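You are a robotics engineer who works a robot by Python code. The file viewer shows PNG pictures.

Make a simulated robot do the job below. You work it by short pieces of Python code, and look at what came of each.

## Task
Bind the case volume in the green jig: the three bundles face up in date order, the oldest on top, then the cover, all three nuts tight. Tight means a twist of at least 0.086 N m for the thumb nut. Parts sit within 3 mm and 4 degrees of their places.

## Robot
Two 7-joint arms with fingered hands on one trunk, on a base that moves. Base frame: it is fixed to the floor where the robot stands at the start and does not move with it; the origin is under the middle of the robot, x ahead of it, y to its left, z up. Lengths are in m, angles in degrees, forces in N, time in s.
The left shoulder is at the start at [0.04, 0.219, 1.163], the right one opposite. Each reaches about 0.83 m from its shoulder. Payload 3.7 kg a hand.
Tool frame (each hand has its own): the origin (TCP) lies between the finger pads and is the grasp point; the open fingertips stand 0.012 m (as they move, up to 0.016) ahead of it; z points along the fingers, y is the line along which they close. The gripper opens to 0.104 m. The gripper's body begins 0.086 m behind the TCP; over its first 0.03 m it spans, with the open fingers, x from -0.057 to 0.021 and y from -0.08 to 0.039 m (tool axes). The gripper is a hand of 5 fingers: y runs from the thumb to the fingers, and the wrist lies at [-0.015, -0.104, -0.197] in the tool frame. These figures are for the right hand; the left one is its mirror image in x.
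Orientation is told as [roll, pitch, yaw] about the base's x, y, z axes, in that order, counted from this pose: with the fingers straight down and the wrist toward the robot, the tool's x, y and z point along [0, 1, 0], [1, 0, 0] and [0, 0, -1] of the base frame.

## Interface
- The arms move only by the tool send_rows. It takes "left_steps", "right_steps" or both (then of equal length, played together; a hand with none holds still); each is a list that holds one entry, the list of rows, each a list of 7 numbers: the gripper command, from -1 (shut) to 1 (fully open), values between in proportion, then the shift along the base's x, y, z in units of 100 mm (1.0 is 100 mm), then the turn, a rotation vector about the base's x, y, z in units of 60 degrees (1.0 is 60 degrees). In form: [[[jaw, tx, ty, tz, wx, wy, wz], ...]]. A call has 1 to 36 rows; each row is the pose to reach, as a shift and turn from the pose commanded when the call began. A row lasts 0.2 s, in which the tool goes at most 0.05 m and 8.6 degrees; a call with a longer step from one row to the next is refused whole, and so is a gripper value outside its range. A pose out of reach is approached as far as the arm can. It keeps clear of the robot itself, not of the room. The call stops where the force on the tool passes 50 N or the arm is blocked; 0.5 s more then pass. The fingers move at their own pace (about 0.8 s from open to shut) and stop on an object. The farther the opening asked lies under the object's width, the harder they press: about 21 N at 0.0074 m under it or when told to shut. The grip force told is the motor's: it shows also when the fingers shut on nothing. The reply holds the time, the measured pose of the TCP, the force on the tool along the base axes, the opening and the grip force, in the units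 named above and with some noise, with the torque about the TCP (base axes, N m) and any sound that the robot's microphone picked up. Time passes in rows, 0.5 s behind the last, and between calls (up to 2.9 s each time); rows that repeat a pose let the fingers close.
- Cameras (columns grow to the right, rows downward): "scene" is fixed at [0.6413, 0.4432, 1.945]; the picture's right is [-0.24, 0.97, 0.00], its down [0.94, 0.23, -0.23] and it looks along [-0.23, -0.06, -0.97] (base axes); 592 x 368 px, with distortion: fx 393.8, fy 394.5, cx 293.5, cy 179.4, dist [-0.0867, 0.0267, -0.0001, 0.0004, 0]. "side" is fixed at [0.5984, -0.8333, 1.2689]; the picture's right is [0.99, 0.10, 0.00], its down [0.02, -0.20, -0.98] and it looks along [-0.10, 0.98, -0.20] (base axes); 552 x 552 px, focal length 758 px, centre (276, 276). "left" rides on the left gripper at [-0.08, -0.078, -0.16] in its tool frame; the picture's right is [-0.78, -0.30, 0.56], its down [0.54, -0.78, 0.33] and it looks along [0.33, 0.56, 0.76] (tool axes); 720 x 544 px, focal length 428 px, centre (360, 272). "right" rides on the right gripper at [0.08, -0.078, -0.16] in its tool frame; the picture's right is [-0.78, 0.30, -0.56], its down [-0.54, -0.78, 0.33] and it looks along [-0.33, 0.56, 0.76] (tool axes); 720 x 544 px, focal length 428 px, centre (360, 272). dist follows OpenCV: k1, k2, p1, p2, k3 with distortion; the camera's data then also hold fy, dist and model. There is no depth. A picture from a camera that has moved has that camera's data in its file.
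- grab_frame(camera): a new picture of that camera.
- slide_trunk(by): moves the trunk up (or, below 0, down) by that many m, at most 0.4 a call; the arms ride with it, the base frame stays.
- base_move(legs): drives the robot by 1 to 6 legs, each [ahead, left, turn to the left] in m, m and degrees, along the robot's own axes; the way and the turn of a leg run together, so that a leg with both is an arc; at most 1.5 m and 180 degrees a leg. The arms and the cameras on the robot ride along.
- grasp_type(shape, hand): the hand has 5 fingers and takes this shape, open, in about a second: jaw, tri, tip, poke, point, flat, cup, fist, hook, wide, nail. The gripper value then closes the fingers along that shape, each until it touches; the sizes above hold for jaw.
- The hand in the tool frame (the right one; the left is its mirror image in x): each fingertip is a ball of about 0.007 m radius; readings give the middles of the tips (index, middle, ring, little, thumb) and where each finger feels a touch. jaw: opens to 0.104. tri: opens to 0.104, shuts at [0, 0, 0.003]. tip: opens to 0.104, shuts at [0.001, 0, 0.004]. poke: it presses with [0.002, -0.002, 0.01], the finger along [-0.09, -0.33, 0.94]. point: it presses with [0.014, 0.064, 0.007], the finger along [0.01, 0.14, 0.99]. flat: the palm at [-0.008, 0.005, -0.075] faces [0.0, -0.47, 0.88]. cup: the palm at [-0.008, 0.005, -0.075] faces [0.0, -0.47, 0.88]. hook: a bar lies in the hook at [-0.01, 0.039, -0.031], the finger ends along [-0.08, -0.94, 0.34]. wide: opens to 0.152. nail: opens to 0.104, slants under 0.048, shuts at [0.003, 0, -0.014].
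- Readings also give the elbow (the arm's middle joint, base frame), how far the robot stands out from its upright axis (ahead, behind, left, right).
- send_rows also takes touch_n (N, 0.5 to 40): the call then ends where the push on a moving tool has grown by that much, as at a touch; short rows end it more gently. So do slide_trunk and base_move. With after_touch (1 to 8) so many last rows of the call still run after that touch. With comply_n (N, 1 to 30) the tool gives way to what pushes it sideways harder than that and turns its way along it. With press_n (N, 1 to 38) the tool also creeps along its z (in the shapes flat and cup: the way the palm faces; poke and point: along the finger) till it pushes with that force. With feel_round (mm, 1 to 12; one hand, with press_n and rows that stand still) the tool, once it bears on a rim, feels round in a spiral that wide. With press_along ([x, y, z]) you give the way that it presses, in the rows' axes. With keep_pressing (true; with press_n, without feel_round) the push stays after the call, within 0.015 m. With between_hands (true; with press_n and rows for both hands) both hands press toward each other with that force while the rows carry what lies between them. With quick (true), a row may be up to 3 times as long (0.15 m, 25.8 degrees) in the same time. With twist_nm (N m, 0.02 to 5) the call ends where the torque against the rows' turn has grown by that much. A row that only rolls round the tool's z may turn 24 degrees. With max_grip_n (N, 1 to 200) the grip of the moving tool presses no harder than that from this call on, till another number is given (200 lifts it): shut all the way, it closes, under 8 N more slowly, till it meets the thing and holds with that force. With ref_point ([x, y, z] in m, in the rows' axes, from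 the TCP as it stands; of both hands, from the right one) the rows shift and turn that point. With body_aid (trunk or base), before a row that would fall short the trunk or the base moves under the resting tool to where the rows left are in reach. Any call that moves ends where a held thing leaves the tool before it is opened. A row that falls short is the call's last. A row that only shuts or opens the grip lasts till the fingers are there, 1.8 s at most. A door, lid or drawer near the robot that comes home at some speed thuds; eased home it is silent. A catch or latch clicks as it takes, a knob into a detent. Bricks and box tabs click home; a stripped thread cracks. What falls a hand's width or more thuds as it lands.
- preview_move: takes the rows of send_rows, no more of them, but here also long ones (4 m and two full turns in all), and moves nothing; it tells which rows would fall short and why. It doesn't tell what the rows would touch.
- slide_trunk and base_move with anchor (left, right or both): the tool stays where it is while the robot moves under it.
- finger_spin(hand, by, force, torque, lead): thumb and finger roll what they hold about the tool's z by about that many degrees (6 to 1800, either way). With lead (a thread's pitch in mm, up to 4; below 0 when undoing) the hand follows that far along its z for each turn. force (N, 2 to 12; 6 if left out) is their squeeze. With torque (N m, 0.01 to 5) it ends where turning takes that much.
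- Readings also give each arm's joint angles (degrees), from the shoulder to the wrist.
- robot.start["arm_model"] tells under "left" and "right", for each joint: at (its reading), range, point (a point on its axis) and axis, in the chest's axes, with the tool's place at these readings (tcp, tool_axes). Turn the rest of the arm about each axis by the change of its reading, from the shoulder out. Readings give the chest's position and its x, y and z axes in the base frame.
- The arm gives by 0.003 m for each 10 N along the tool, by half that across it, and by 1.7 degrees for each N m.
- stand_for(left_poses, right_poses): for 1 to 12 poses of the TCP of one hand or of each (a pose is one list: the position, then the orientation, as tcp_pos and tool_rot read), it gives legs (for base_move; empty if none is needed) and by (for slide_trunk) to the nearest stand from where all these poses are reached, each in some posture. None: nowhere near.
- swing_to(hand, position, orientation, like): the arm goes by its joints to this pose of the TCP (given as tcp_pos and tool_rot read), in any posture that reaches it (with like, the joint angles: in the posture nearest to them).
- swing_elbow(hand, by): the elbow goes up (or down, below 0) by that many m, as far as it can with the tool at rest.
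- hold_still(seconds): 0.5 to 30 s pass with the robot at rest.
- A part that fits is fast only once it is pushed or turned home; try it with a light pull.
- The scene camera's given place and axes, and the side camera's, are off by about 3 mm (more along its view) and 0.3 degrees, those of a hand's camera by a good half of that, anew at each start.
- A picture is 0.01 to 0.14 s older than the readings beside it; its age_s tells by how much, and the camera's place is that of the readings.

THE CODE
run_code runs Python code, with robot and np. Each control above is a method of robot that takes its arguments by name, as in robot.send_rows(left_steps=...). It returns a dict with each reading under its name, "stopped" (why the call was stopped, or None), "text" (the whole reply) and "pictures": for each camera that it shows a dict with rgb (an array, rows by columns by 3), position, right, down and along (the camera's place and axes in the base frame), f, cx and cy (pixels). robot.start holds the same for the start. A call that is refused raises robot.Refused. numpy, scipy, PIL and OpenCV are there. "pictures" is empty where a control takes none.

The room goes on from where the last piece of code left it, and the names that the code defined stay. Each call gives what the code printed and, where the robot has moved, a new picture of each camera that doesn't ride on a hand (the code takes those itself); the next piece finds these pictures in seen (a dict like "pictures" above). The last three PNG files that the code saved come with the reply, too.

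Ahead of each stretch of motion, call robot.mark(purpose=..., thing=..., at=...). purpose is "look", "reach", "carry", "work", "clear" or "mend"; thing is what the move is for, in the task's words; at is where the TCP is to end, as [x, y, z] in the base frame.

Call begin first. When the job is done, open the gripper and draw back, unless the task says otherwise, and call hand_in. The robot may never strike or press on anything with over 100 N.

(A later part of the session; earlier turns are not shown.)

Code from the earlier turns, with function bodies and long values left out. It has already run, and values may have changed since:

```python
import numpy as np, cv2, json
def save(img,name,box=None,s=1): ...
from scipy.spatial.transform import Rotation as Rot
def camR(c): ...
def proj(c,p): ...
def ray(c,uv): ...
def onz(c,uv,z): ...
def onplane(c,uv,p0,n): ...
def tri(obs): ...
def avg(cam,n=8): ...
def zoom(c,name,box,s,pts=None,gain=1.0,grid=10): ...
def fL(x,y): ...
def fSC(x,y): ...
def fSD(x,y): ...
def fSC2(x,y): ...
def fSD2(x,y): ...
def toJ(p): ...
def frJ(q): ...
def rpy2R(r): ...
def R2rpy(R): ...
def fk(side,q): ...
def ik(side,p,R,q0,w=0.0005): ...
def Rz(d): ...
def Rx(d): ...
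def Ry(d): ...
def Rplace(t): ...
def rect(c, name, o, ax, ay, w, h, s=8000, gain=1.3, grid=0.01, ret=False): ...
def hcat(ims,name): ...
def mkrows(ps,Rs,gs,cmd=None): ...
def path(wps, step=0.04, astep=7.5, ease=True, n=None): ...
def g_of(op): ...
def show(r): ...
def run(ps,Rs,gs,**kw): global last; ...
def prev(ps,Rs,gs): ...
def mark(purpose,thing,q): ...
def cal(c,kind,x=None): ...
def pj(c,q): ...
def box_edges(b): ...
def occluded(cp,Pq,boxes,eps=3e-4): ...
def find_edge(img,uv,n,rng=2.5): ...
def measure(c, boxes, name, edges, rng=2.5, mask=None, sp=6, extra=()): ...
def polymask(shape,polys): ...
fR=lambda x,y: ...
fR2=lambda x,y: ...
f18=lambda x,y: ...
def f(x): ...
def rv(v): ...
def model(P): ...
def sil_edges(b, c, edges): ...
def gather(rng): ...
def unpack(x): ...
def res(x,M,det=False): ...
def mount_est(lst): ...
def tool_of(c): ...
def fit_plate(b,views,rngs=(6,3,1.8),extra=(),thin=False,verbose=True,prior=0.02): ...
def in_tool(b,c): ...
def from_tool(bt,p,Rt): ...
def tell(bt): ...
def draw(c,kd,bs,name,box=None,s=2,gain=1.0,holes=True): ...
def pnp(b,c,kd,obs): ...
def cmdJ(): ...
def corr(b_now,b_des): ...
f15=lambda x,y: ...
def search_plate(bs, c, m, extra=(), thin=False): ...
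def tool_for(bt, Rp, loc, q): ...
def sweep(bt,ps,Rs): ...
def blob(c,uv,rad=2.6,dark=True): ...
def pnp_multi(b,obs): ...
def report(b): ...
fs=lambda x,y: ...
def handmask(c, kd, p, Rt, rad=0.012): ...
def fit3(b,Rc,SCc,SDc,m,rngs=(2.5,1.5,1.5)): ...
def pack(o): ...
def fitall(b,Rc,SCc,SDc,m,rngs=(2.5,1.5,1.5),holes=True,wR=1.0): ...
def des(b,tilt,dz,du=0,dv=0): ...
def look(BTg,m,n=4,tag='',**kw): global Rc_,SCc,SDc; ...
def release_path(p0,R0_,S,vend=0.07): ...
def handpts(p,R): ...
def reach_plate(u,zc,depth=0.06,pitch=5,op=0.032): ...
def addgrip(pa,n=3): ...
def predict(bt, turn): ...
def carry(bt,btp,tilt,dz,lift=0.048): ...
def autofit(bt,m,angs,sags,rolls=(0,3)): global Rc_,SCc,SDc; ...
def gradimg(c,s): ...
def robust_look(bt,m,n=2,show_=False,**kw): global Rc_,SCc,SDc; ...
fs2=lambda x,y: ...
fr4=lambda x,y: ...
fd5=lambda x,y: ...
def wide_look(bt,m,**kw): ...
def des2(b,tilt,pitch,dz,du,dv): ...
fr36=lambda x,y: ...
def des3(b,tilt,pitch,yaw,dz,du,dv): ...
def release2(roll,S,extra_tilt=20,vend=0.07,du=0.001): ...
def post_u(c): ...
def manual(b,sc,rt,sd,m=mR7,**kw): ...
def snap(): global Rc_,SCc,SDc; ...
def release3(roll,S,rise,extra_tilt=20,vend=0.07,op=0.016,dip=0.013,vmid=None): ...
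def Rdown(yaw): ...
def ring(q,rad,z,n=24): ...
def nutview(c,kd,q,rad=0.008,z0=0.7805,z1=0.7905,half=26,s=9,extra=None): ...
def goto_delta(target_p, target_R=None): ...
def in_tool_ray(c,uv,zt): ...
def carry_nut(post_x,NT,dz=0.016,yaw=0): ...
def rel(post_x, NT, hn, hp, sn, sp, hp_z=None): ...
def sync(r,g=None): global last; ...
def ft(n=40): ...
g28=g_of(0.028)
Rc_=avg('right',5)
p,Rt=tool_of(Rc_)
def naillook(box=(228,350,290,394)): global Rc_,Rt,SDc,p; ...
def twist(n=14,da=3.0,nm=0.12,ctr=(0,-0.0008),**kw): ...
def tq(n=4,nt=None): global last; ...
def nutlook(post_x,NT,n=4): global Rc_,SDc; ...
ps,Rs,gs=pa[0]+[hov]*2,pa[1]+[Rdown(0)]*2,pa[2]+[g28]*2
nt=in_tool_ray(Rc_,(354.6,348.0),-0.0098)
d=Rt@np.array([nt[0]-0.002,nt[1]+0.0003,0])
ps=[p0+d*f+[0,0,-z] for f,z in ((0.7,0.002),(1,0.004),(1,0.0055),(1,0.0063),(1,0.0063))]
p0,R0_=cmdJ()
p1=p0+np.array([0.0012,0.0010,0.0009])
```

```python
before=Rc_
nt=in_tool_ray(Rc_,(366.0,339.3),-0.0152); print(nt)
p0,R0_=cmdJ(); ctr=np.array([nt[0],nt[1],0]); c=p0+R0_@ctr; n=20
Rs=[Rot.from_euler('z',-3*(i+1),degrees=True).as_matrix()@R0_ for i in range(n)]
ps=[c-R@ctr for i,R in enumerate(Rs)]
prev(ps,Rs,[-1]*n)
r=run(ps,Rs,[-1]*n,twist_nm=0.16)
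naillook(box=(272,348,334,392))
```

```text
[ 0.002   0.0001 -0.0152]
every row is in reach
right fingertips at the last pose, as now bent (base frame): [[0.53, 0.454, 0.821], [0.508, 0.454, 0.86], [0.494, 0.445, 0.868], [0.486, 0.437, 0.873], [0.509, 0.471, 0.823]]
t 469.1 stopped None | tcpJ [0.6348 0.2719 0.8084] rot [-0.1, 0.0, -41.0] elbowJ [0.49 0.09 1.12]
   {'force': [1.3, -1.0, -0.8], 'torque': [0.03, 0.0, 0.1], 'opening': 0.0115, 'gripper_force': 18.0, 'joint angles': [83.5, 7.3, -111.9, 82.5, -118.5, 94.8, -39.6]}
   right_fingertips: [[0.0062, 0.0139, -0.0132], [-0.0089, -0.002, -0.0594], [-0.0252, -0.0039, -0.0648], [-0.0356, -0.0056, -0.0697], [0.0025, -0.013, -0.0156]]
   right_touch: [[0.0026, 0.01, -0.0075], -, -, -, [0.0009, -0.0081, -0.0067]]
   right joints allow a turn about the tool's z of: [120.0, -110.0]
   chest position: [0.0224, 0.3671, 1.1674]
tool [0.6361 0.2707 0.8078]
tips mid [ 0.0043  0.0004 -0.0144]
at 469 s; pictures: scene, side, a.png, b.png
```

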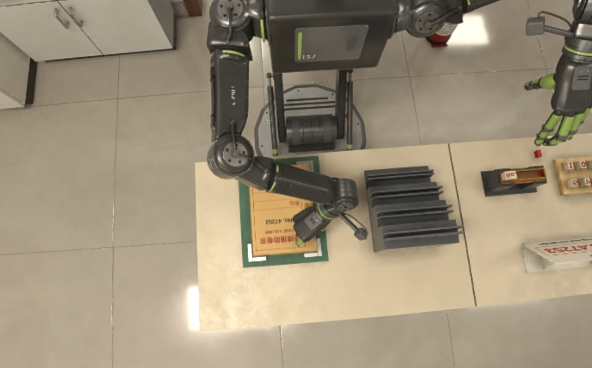

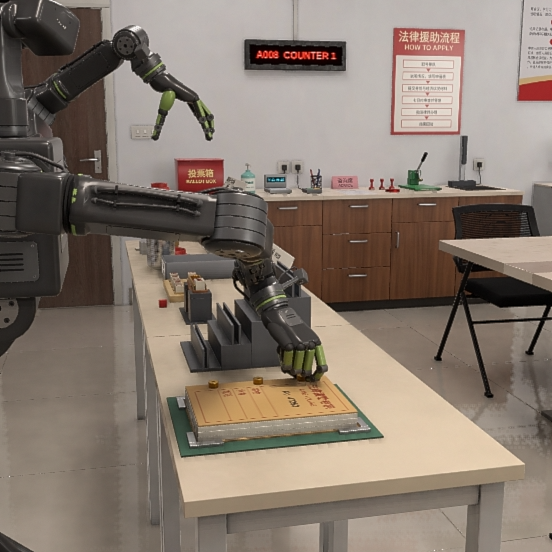

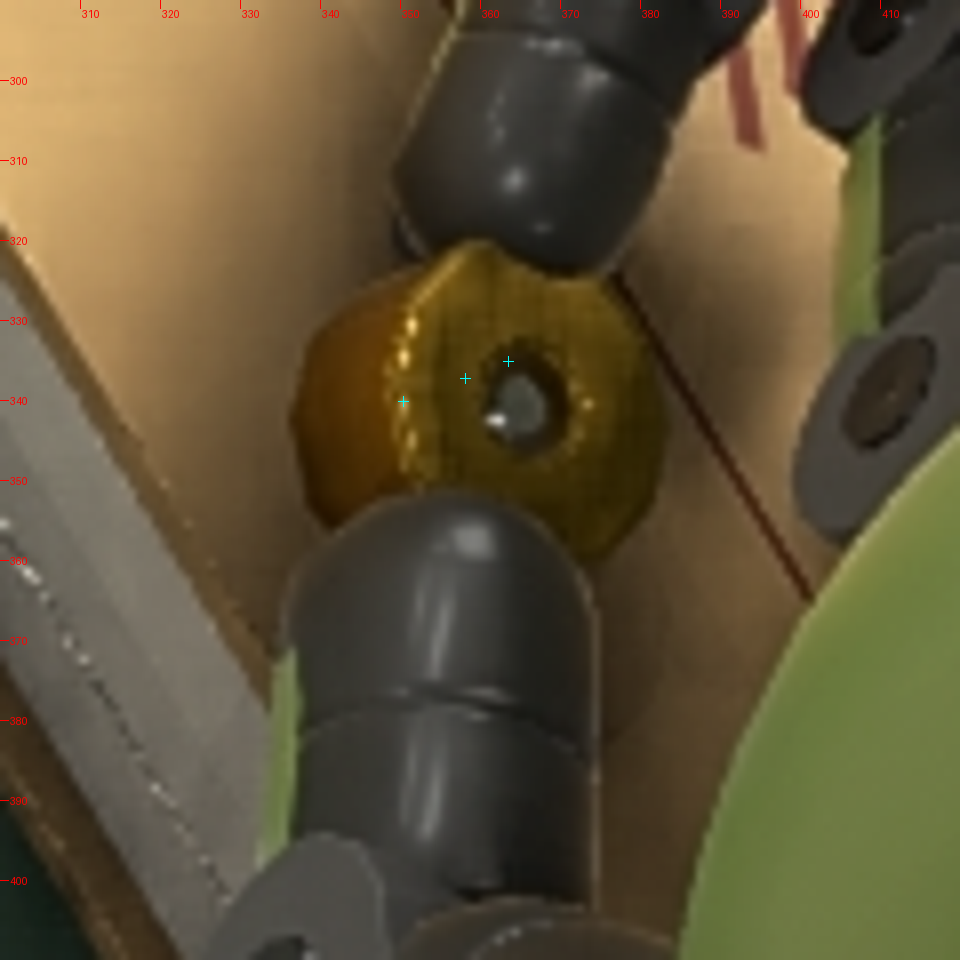

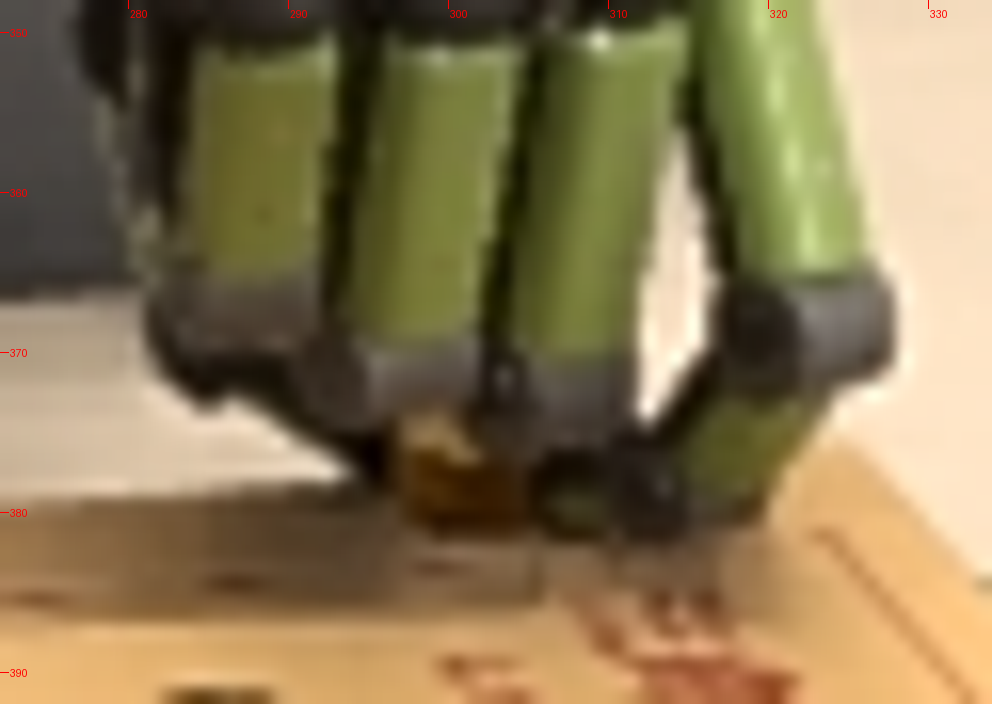

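```python
before=Rc_
nt=in_tool_ray(Rc_,(365.9,339.8),-0.0155); print(nt)
p0,R0_=cmdJ(); ctr=np.array([nt[0],nt[1],0]); c=p0+R0_@ctr; n=9
Rs=[Rot.from_euler('z',-2.5*(i+1),degrees=True).as_matrix()@R0_ for i in range(n)]
ps=[c-R@ctr for i,R in enumerate(Rs)]
prev(ps,Rs,[-1]*n)
r=run(ps,Rs,[-1]*n,twist_nm=0.05,max_grip_n=22)
naillook(box=(272,348,334,392))
```

```text
[ 0.0021 -0.0003 -0.0155]
every row is in reach
right fingertips at the last pose, as now bent (base frame): [[0.527, 0.45, 0.821], [0.506, 0.458, 0.867], [0.491, 0.452, 0.873], [0.48, 0.449, 0.878], [0.511, 0.472, 0.823]]
t 471.4 stopped None | tcpJ [0.6337 0.2728 0.8085] rot [0.1, -0.1, -63.8] elbowJ [0.49 0.12 1.11]
   {'force': [0.6, -4.2, 0.1], 'torque': [0.0, 0.0, 0.16], 'opening': 0.0112, 'gripper_force': 21.0, 'joint angles': [80.3, 2.5, -107.5, 69.9, -110.7, 102.9, -27.5]}
   right_fingertips: [[0.0045, 0.0138, -0.0133], [-0.0089, -0.002, -0.0594], [-0.0252, -0.0039, -0.0648], [-0.0356, -0.0056, -0.0697], [0.0058, -0.0137, -0.0132]]
   right_touch: [[0.0016, 0.0092, -0.0082], -, -, -, [0.0023, -0.0075, -0.0068]]
   right joints allow a turn about the tool's z of: [220.0, -130.0]
   chest position: [0.0219, 0.3665, 1.1674]
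tool [0.6334 0.2717 0.8091]
tips mid [ 0.0052  0.     -0.0132]
at 471 s; pictures: scene, side, a.png, b.png
```

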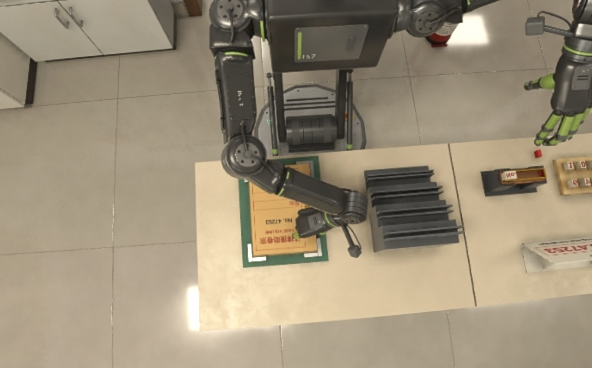

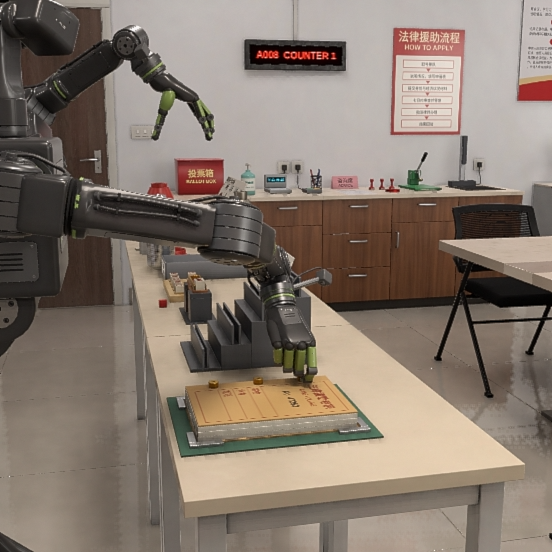

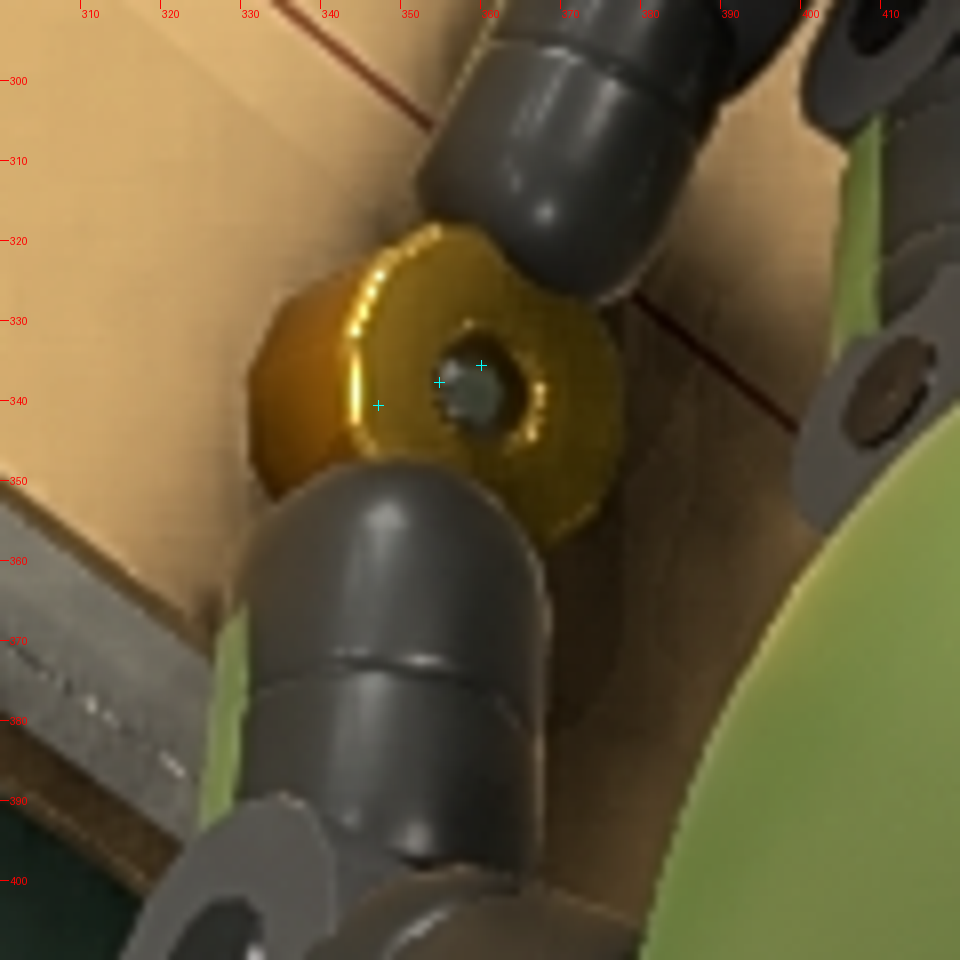

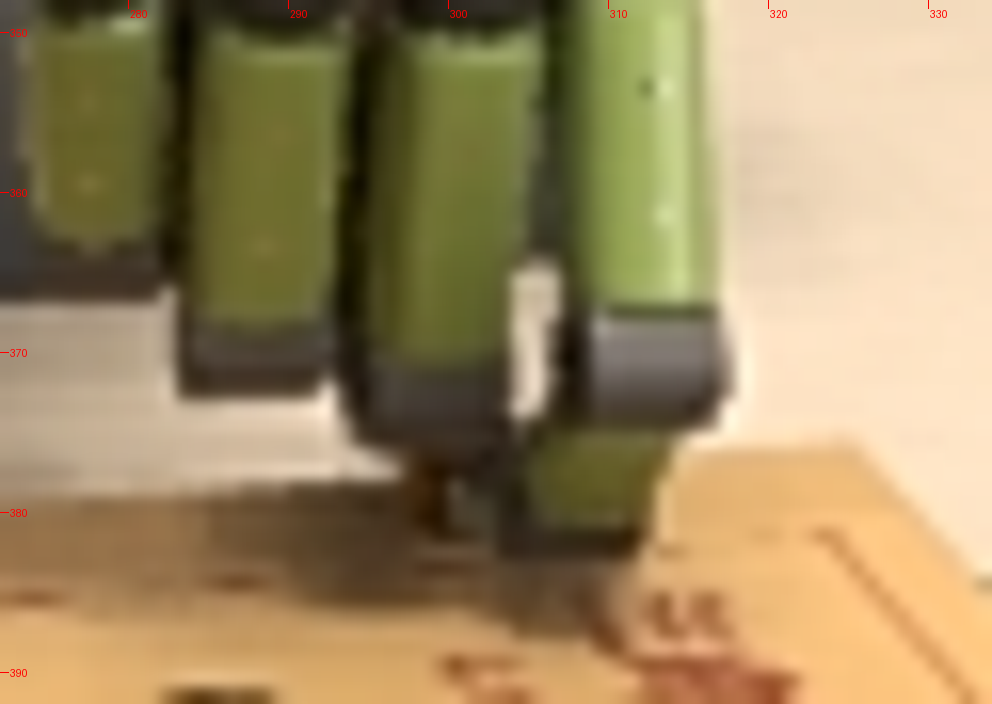

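```python
p0,R0_=cmdJ()
mark('clear','first nut',p0+[0,0,0.025])
r=run([p0+[0,0,0.0005],p0+[0,0,0.001]],[R0_]*2,[g28]*2)
S_=avg('scene',8); SDc=avg('side',8)
PU,PV=0.5575,0.2715
zoom(S_,'a.png',(296,170,320,216),18,pts=pj(cal(S_,'scene'),[[PU,PV,0.823],[PU-0.08,PV,0.823]]),gain=1.0,grid=2)
zoom(SDc,'b.png',(204,370,270,392),16,pts=pj(cal(SDc,'side'),[[PU,PV,0.823],[PU-0.08,PV,0.823]]),gain=1.0,grid=2)
print(pj(cal(S_,'scene'),[[PU,PV,0.823]]),pj(cal(SDc,'side'),[[PU,PV,0.823]]))
```

```text
t 473.6 stopped None | tcpJ [0.6353 0.2734 0.8088] rot [0.1, 0.3, -64.2] elbowJ [0.48 0.12 1.11]
   {'force': [-0.7, 0.0, 0.2], 'torque': [-0.02, -0.03, 0.0], 'opening': 0.0281, 'gripper_force': 0.0, 'joint angles': [80.4, 2.6, -107.1, 69.7, -110.4, 102.8, -27.4]}
   right_fingertips: [[0.0019, 0.0213, -0.0141], [-0.0087, -0.0041, -0.0478], [-0.0243, -0.0072, -0.0566], [-0.0359, -0.0075, -0.0615], [0.002, -0.0216, -0.0148]]
   right joints allow a turn about the tool's z of: [220.0, -130.0]
   chest position: [0.0224, 0.368, 1.1659]
[[307.6912 205.5968]] [[258.2953 378.3982]]
at 474 s; pictures: scene, side, a.png, b.png
```

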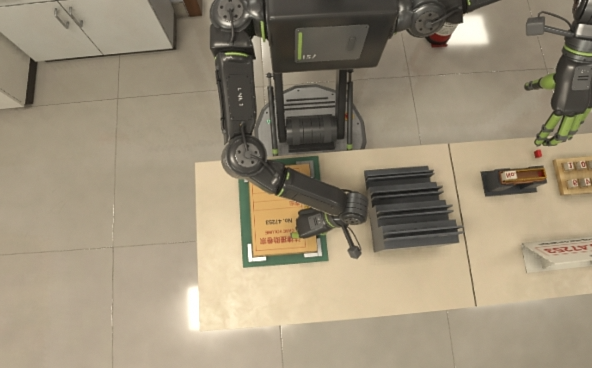

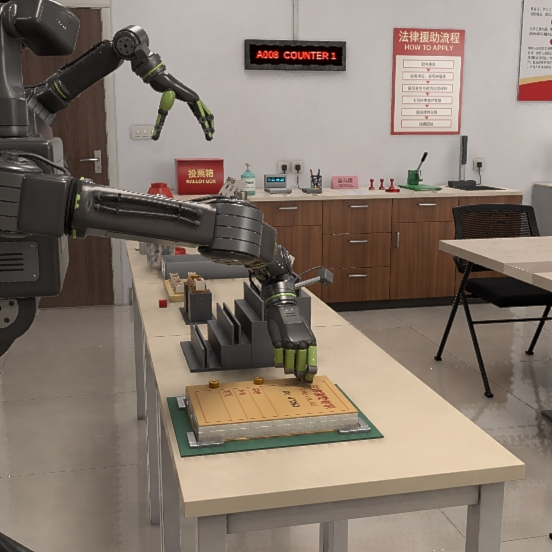

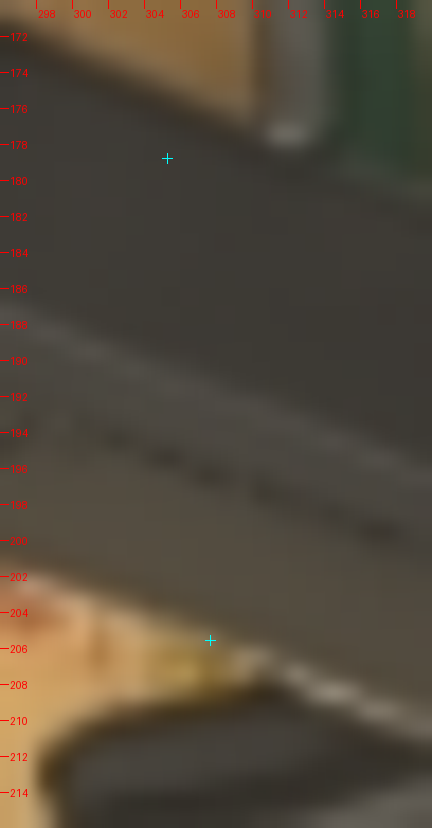

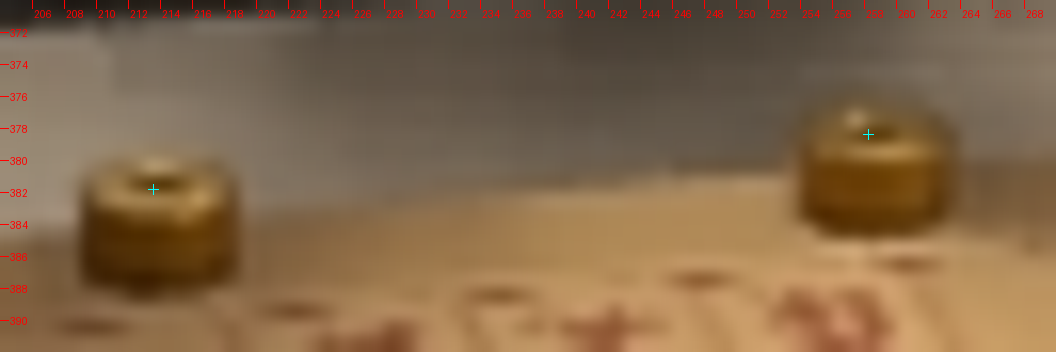

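```python
p0,R0_=cmdJ(); Rn=Rdown(-15)
hov=np.array([0.558,0.2715,0.8125])-Rn@[0.0023,-0.0003,0]
mark('reach','second nut',hov-[0,0,0.005])
pa=path([(p0+[0,0,0.020],R0_,g28),(np.array([0.618,0.272,0.838]),Rdown(-64),g28),(np.array([0.572,0.270,0.838]),Rdown(-24),g28),(hov+[0,0,0.016],Rn,g28),(hov,Rn,g28)],step=0.022,astep=7.5)
ps,Rs,gs=pa[0]+[hov]*2,pa[1]+[Rn]*2,pa[2]+[g28]*2
print(np.array(ps).round(3))
r=run(ps,Rs,gs)
naillook()
```

```text
[[0.635 0.273 0.82 ]
 [0.633 0.273 0.832]
 [0.627 0.272 0.836]
 [0.619 0.272 0.838]
 [0.612 0.272 0.838]
 [0.605 0.271 0.838]
 [0.597 0.271 0.838]
 [0.589 0.271 0.838]
 [0.581 0.27  0.838]
 [0.571 0.27  0.838]
 [0.559 0.269 0.831]
 [0.558 0.269 0.82 ]
 [0.558 0.269 0.812]
 [0.558 0.269 0.812]
 [0.558 0.269 0.812]]
t 476.6 stopped None | tcpJ [0.5585 0.269  0.8139] rot [0.4, 0.2, 3.5] elbowJ [0.48 0.02 1.16]
   {'force': [0.3, -0.7, 0.6], 'torque': [-0.02, -0.03, 0.0], 'opening': 0.0282, 'gripper_force': 0.0, 'joint angles': [89.7, 20.1, -122.0, 116.3, -139.5, 80.6, -53.7]}
   right_mean force: [-0.04, 0.21, -0.61]
   right_fingertips: [[0.0019, 0.0213, -0.0141], [-0.0086, -0.0038, -0.0473], [-0.0249, -0.0066, -0.0544], [-0.0359, -0.0075, -0.0615], [0.002, -0.0216, -0.0148]]
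   right joints allow a turn about the tool's z of: [280.0, -80.0]
   chest position: [0.0219, 0.3663, 1.1665]
tool [0.5584 0.2697 0.8127]
tips mid [ 0.0019 -0.0002 -0.0145]
at 477 s; pictures: scene, side, a.png, b.png
```

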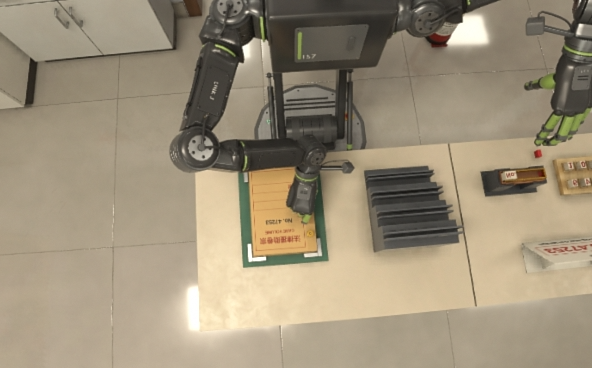

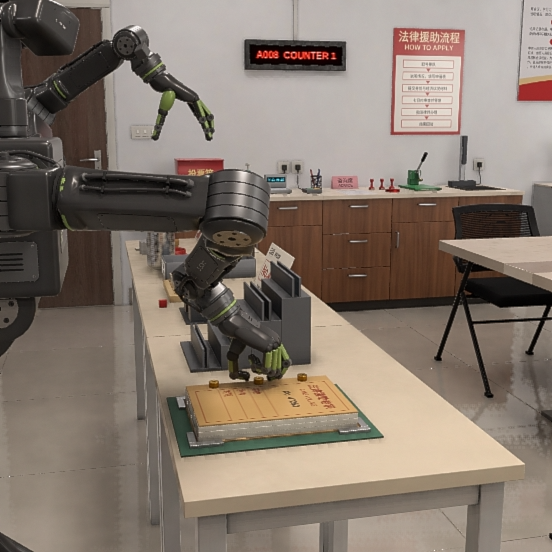

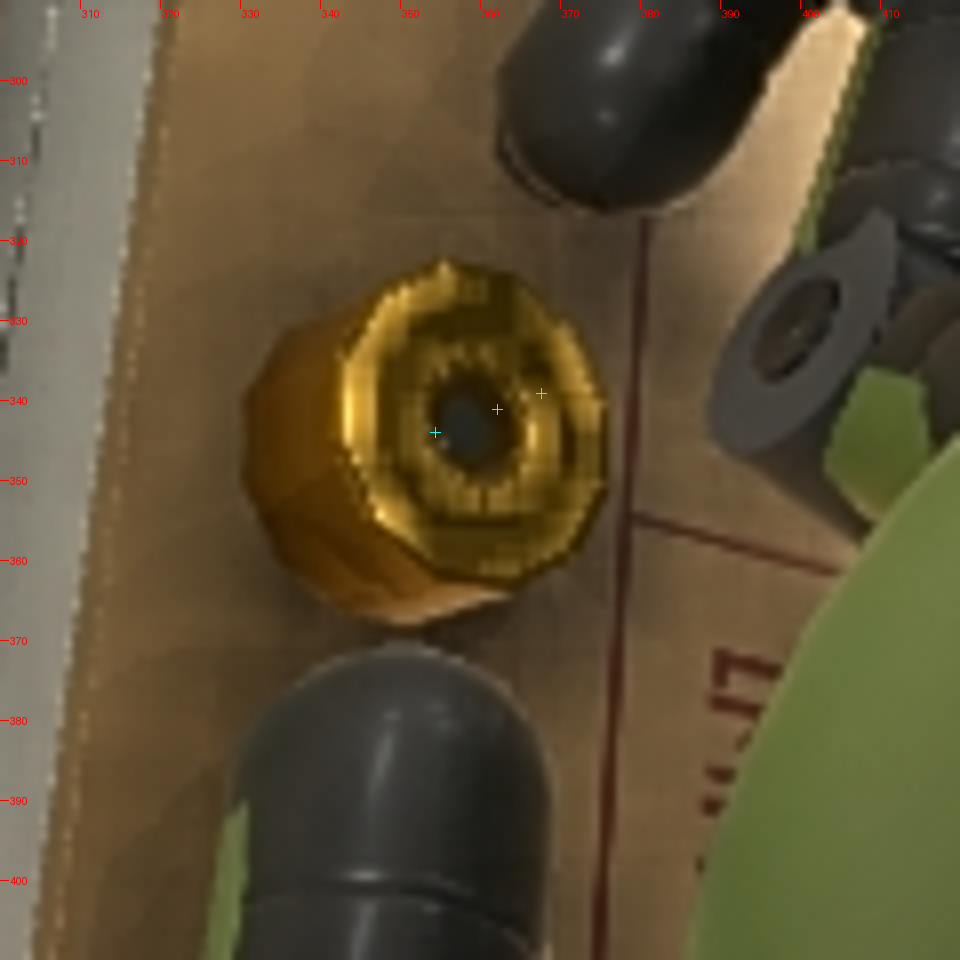

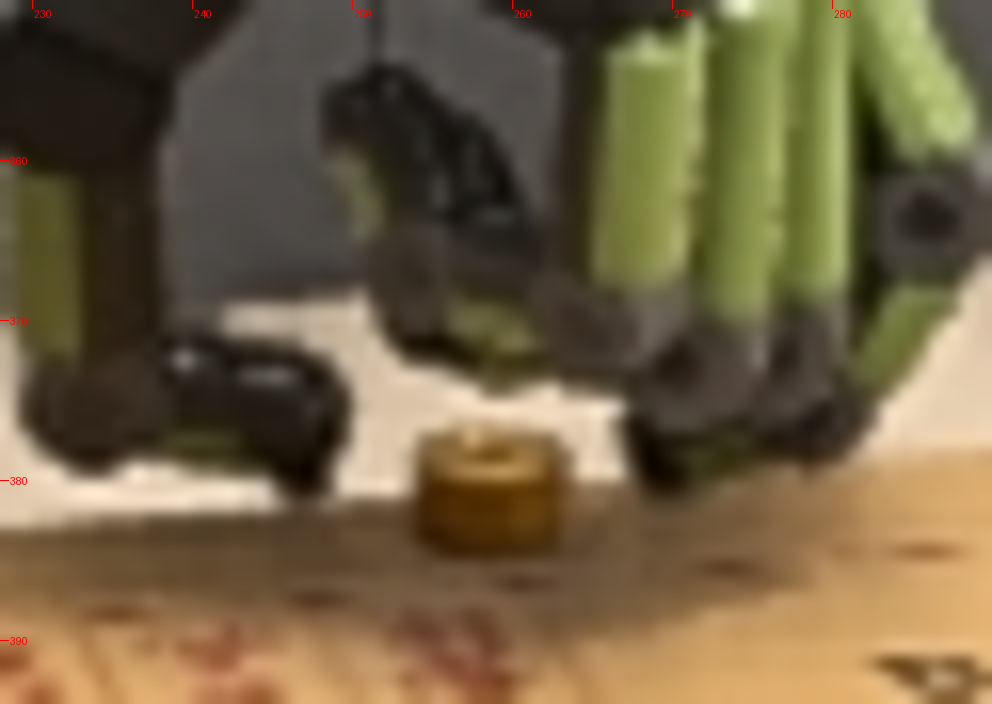

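```python
nt=in_tool_ray(Rc_,(359.3,343.0),-0.0107); print(nt)
d=Rt@np.array([nt[0]-0.002,nt[1]+0.0003,0]); d[2]=0; print(d)
p0,R0_=cmdJ()
ps=[p0+d*f+[0,0,-z] for f,z in ((0.7,0.002),(1,0.004),(1,0.005),(1,0.005))]
r=run(ps,[R0_]*len(ps),[g28]*len(ps),touch_n=2.0)
naillook()
```

```text
[ 0.0021 -0.0007 -0.0107]
[-0.0003  0.0002  0.    ]
t 477.6 stopped None | tcpJ [0.56   0.2695 0.8079] rot [0.3, 0.1, 3.4] elbowJ [0.48 0.02 1.15]
   {'force': [-1.2, 0.3, -0.1], 'torque': [0.0, -0.01, 0.01], 'opening': 0.0282, 'gripper_force': 0.1, 'joint angles': [89.1, 19.9, -122.4, 115.7, -140.2, 80.4, -53.5]}
   right_fingertips: [[0.0019, 0.0213, -0.0141], [-0.0086, -0.0038, -0.0473], [-0.0249, -0.0066, -0.0544], [-0.0359, -0.0075, -0.0615], [0.002, -0.0216, -0.0148]]
   right joints allow a turn about the tool's z of: [280.0, -80.0]
   chest position: [0.0219, 0.3664, 1.1665]
tool [0.5579 0.2693 0.8062]
tips mid [ 0.0019 -0.0002 -0.0145]
at 478 s; pictures: scene, side, a.png, b.png
```

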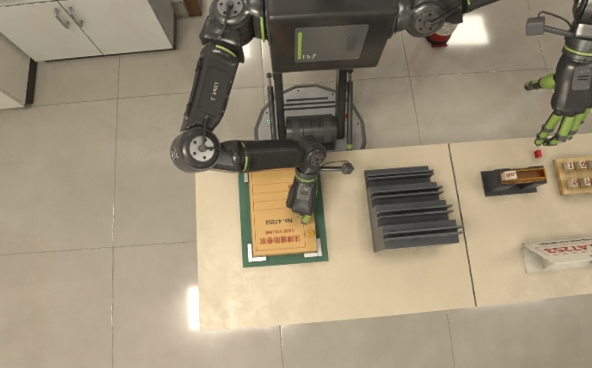

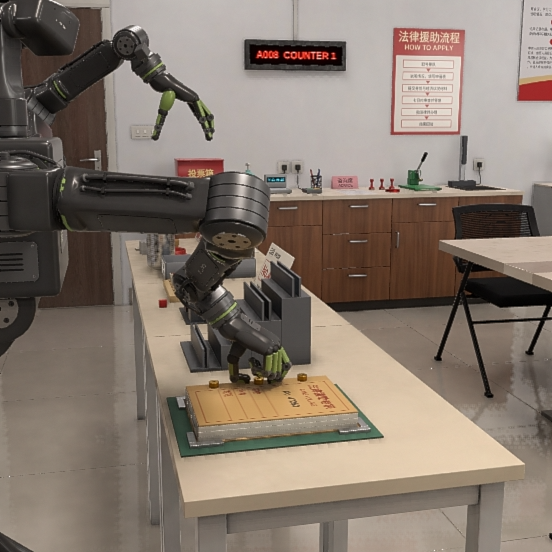

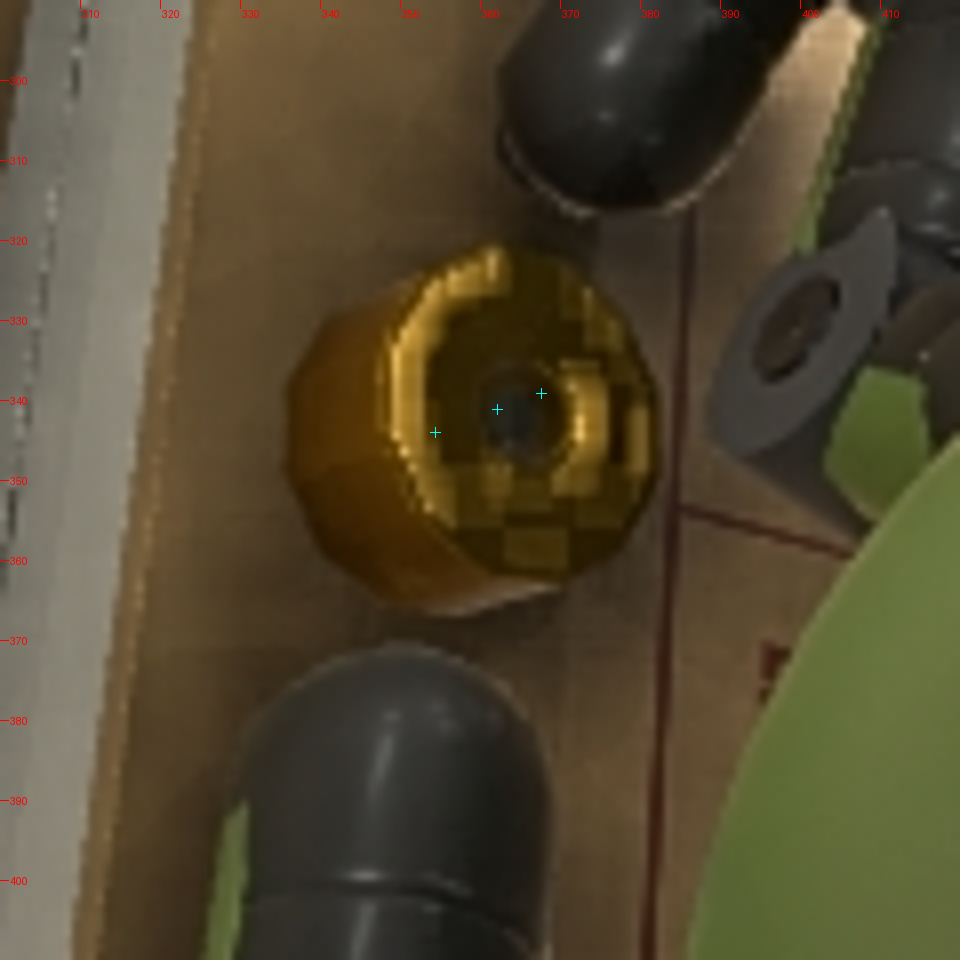

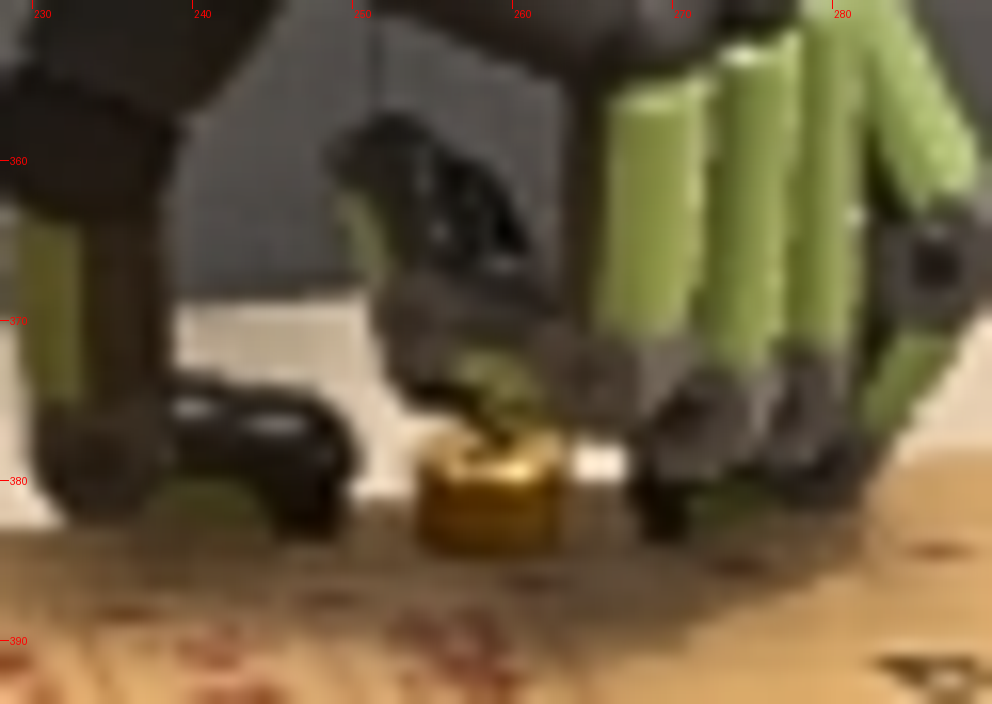

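```python
p0,R0_=cmdJ()
mark('work','second nut',p0)
r=run([p0]*3,[R0_]*3,[-1]*3,max_grip_n=21)
naillook()
```

```text
t 479.3 stopped None | tcpJ [0.5603 0.2695 0.808 ] rot [0.1, 0.1, 3.3] elbowJ [0.48 0.02 1.15]
   {'force': [1.6, -1.1, 0.6], 'torque': [-0.02, -0.01, 0.01], 'opening': 0.0107, 'gripper_force': 21.4, 'joint angles': [89.1, 19.8, -122.3, 115.5, -139.9, 80.5, -53.6]}
   right_mean force: [0.47, -0.47, 0.57]
   right_fingertips: [[0.0036, 0.0119, -0.0127], [-0.009, -0.0031, -0.0513], [-0.0246, -0.0071, -0.0605], [-0.0356, -0.0079, -0.0652], [0.0016, -0.0146, -0.0152]]
   right_touch: [[-0.0014, 0.0081, -0.0078], -, -, -, [-0.0013, -0.0088, -0.0083]]
   right joints allow a turn about the tool's z of: [280.0, -80.0]
   chest position: [0.022, 0.3665, 1.1665]
tool [0.5588 0.2684 0.8097]
tips mid [ 0.0026 -0.0013 -0.014 ]
at 479 s; pictures: scene, side, a.png, b.png
```

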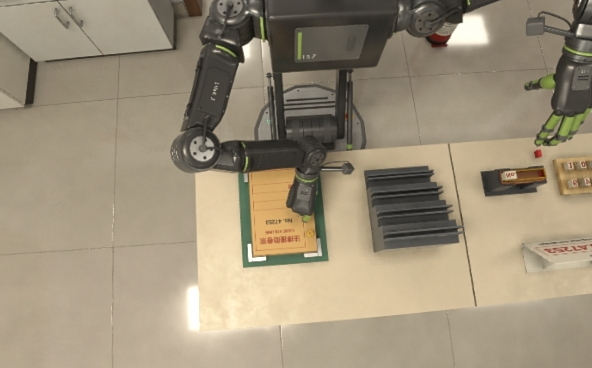

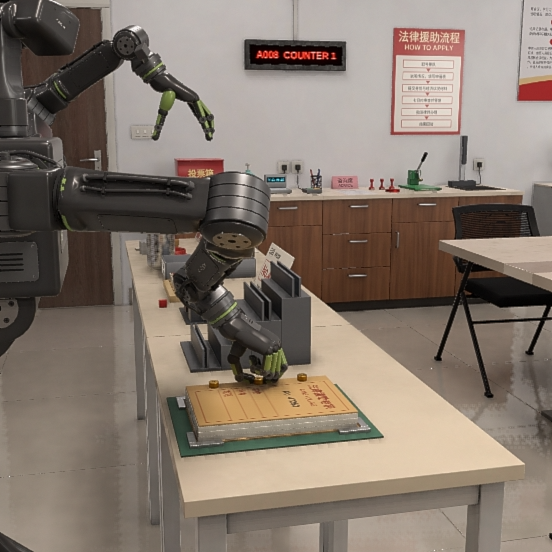

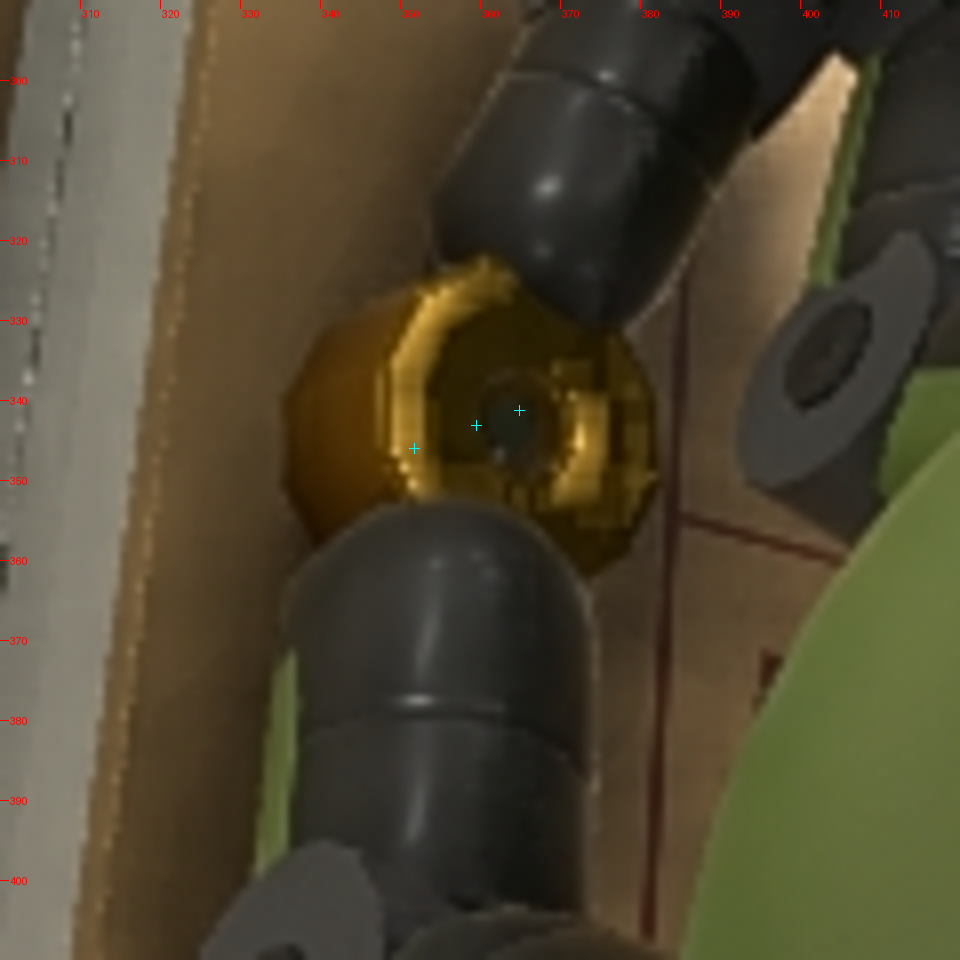

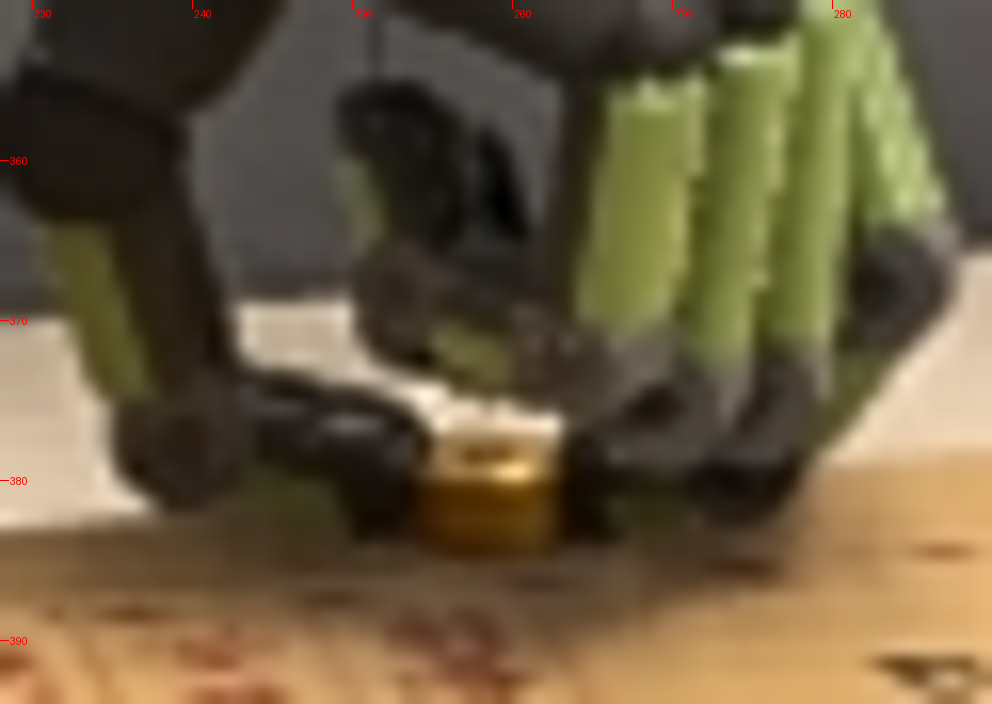

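```python
before=Rc_
nt=in_tool_ray(Rc_,(365.2,342.8),-0.0152); print(nt)
p0,R0_=cmdJ(); ctr=np.array([nt[0],nt[1],0]); c=p0+R0_@ctr; n=10
Rs=[Rot.from_euler('z',-2.4*(i+1),degrees=True).as_matrix()@R0_ for i in range(n)]
ps=[c-R@ctr for i,R in enumerate(Rs)]
r=run(ps,Rs,[-1]*n,twist_nm=0.12)
naillook()
```

```text
[ 0.0018 -0.0015 -0.0152]
t 482.4 stopped None | tcpJ [0.5571 0.2687 0.808 ] rot [-0.1, 0.0, -20.4] elbowJ [0.49 0.05 1.13]
   {'force': [2.8, 1.8, 1.5], 'torque': [-0.02, 0.0, 0.15], 'opening': 0.0094, 'gripper_force': 20.8, 'joint angles': [84.8, 14.5, -116.2, 108.8, -129.1, 94.2, -38.6]}
   right_fingertips: [[0.0036, 0.0119, -0.0127], [-0.0091, -0.0009, -0.0578], [-0.0244, -0.004, -0.0666], [-0.0358, -0.005, -0.0699], [0.0013, -0.0132, -0.0152]]
   right_touch: [[0.0001, 0.008, -0.0064], -, -, -, [0.0022, -0.0094, -0.0075]]
   right joints allow a turn about the tool's z of: [280.0, -100.0]
   chest position: [0.0221, 0.3677, 1.1672]
tool [0.5577 0.2687 0.8086]
tips mid [ 0.0024 -0.0006 -0.014 ]
at 482 s; pictures: scene, side, a.png, b.png
```

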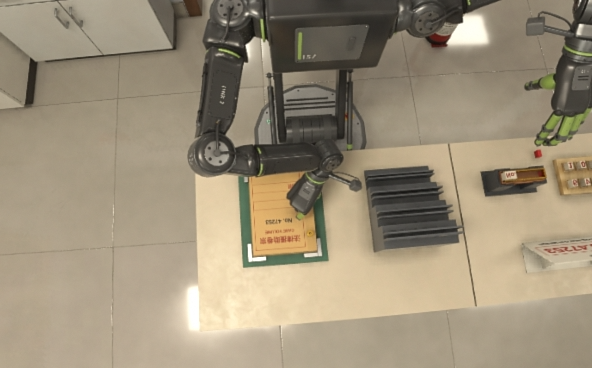

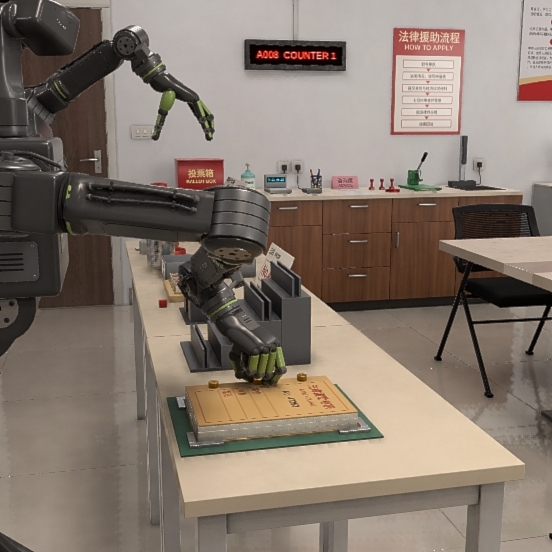

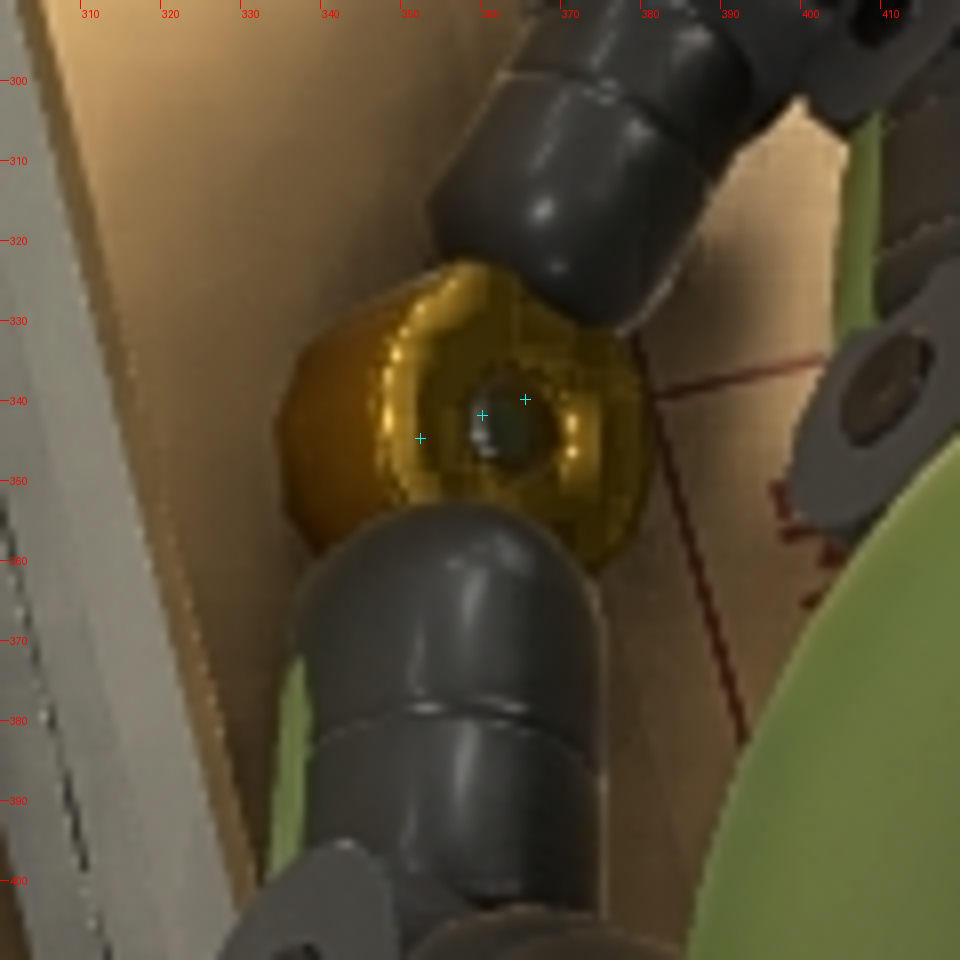

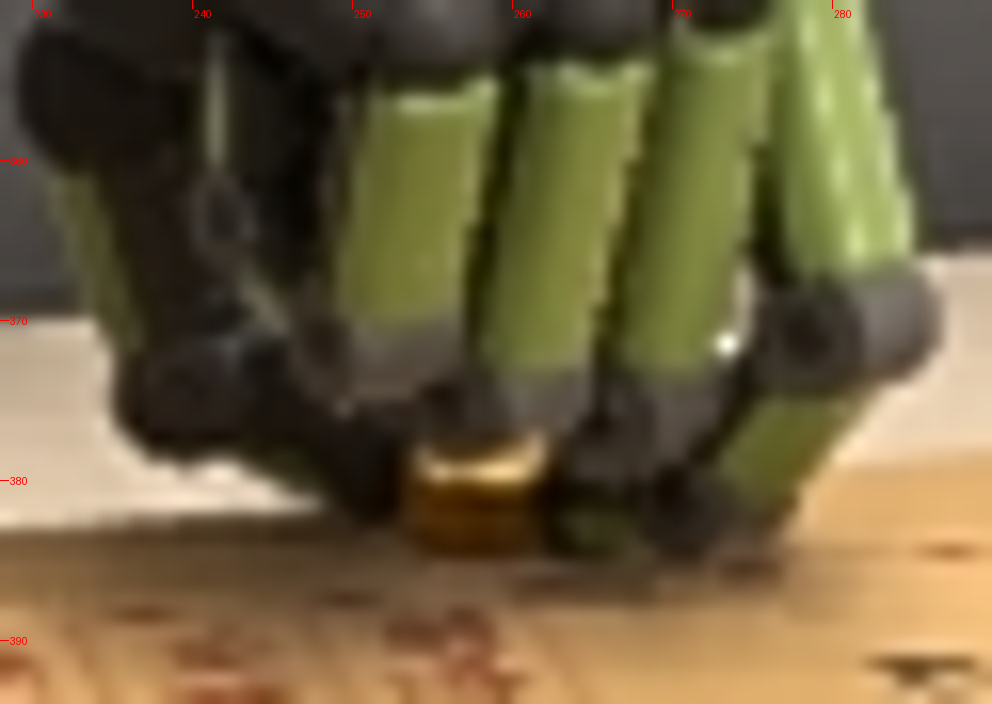

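```python
nt=in_tool_ray(Rc_,(364.3,343.1),-0.0155); print(nt)
tq(2,nt)
```

```text
[ 0.0024 -0.002  -0.0155]
torque z [0.13 0.14] mean [-0.03   0.01   0.135] force [2.87  1.695 1.65 ] grip 20.5 0.0094 [[0.0001, 0.0083, -0.0077], None, None, None, [0.0021, -0.0089, -0.0086]]
about the nut axis 0.14510695350508962
at 483 s; pictures: scene, side
```

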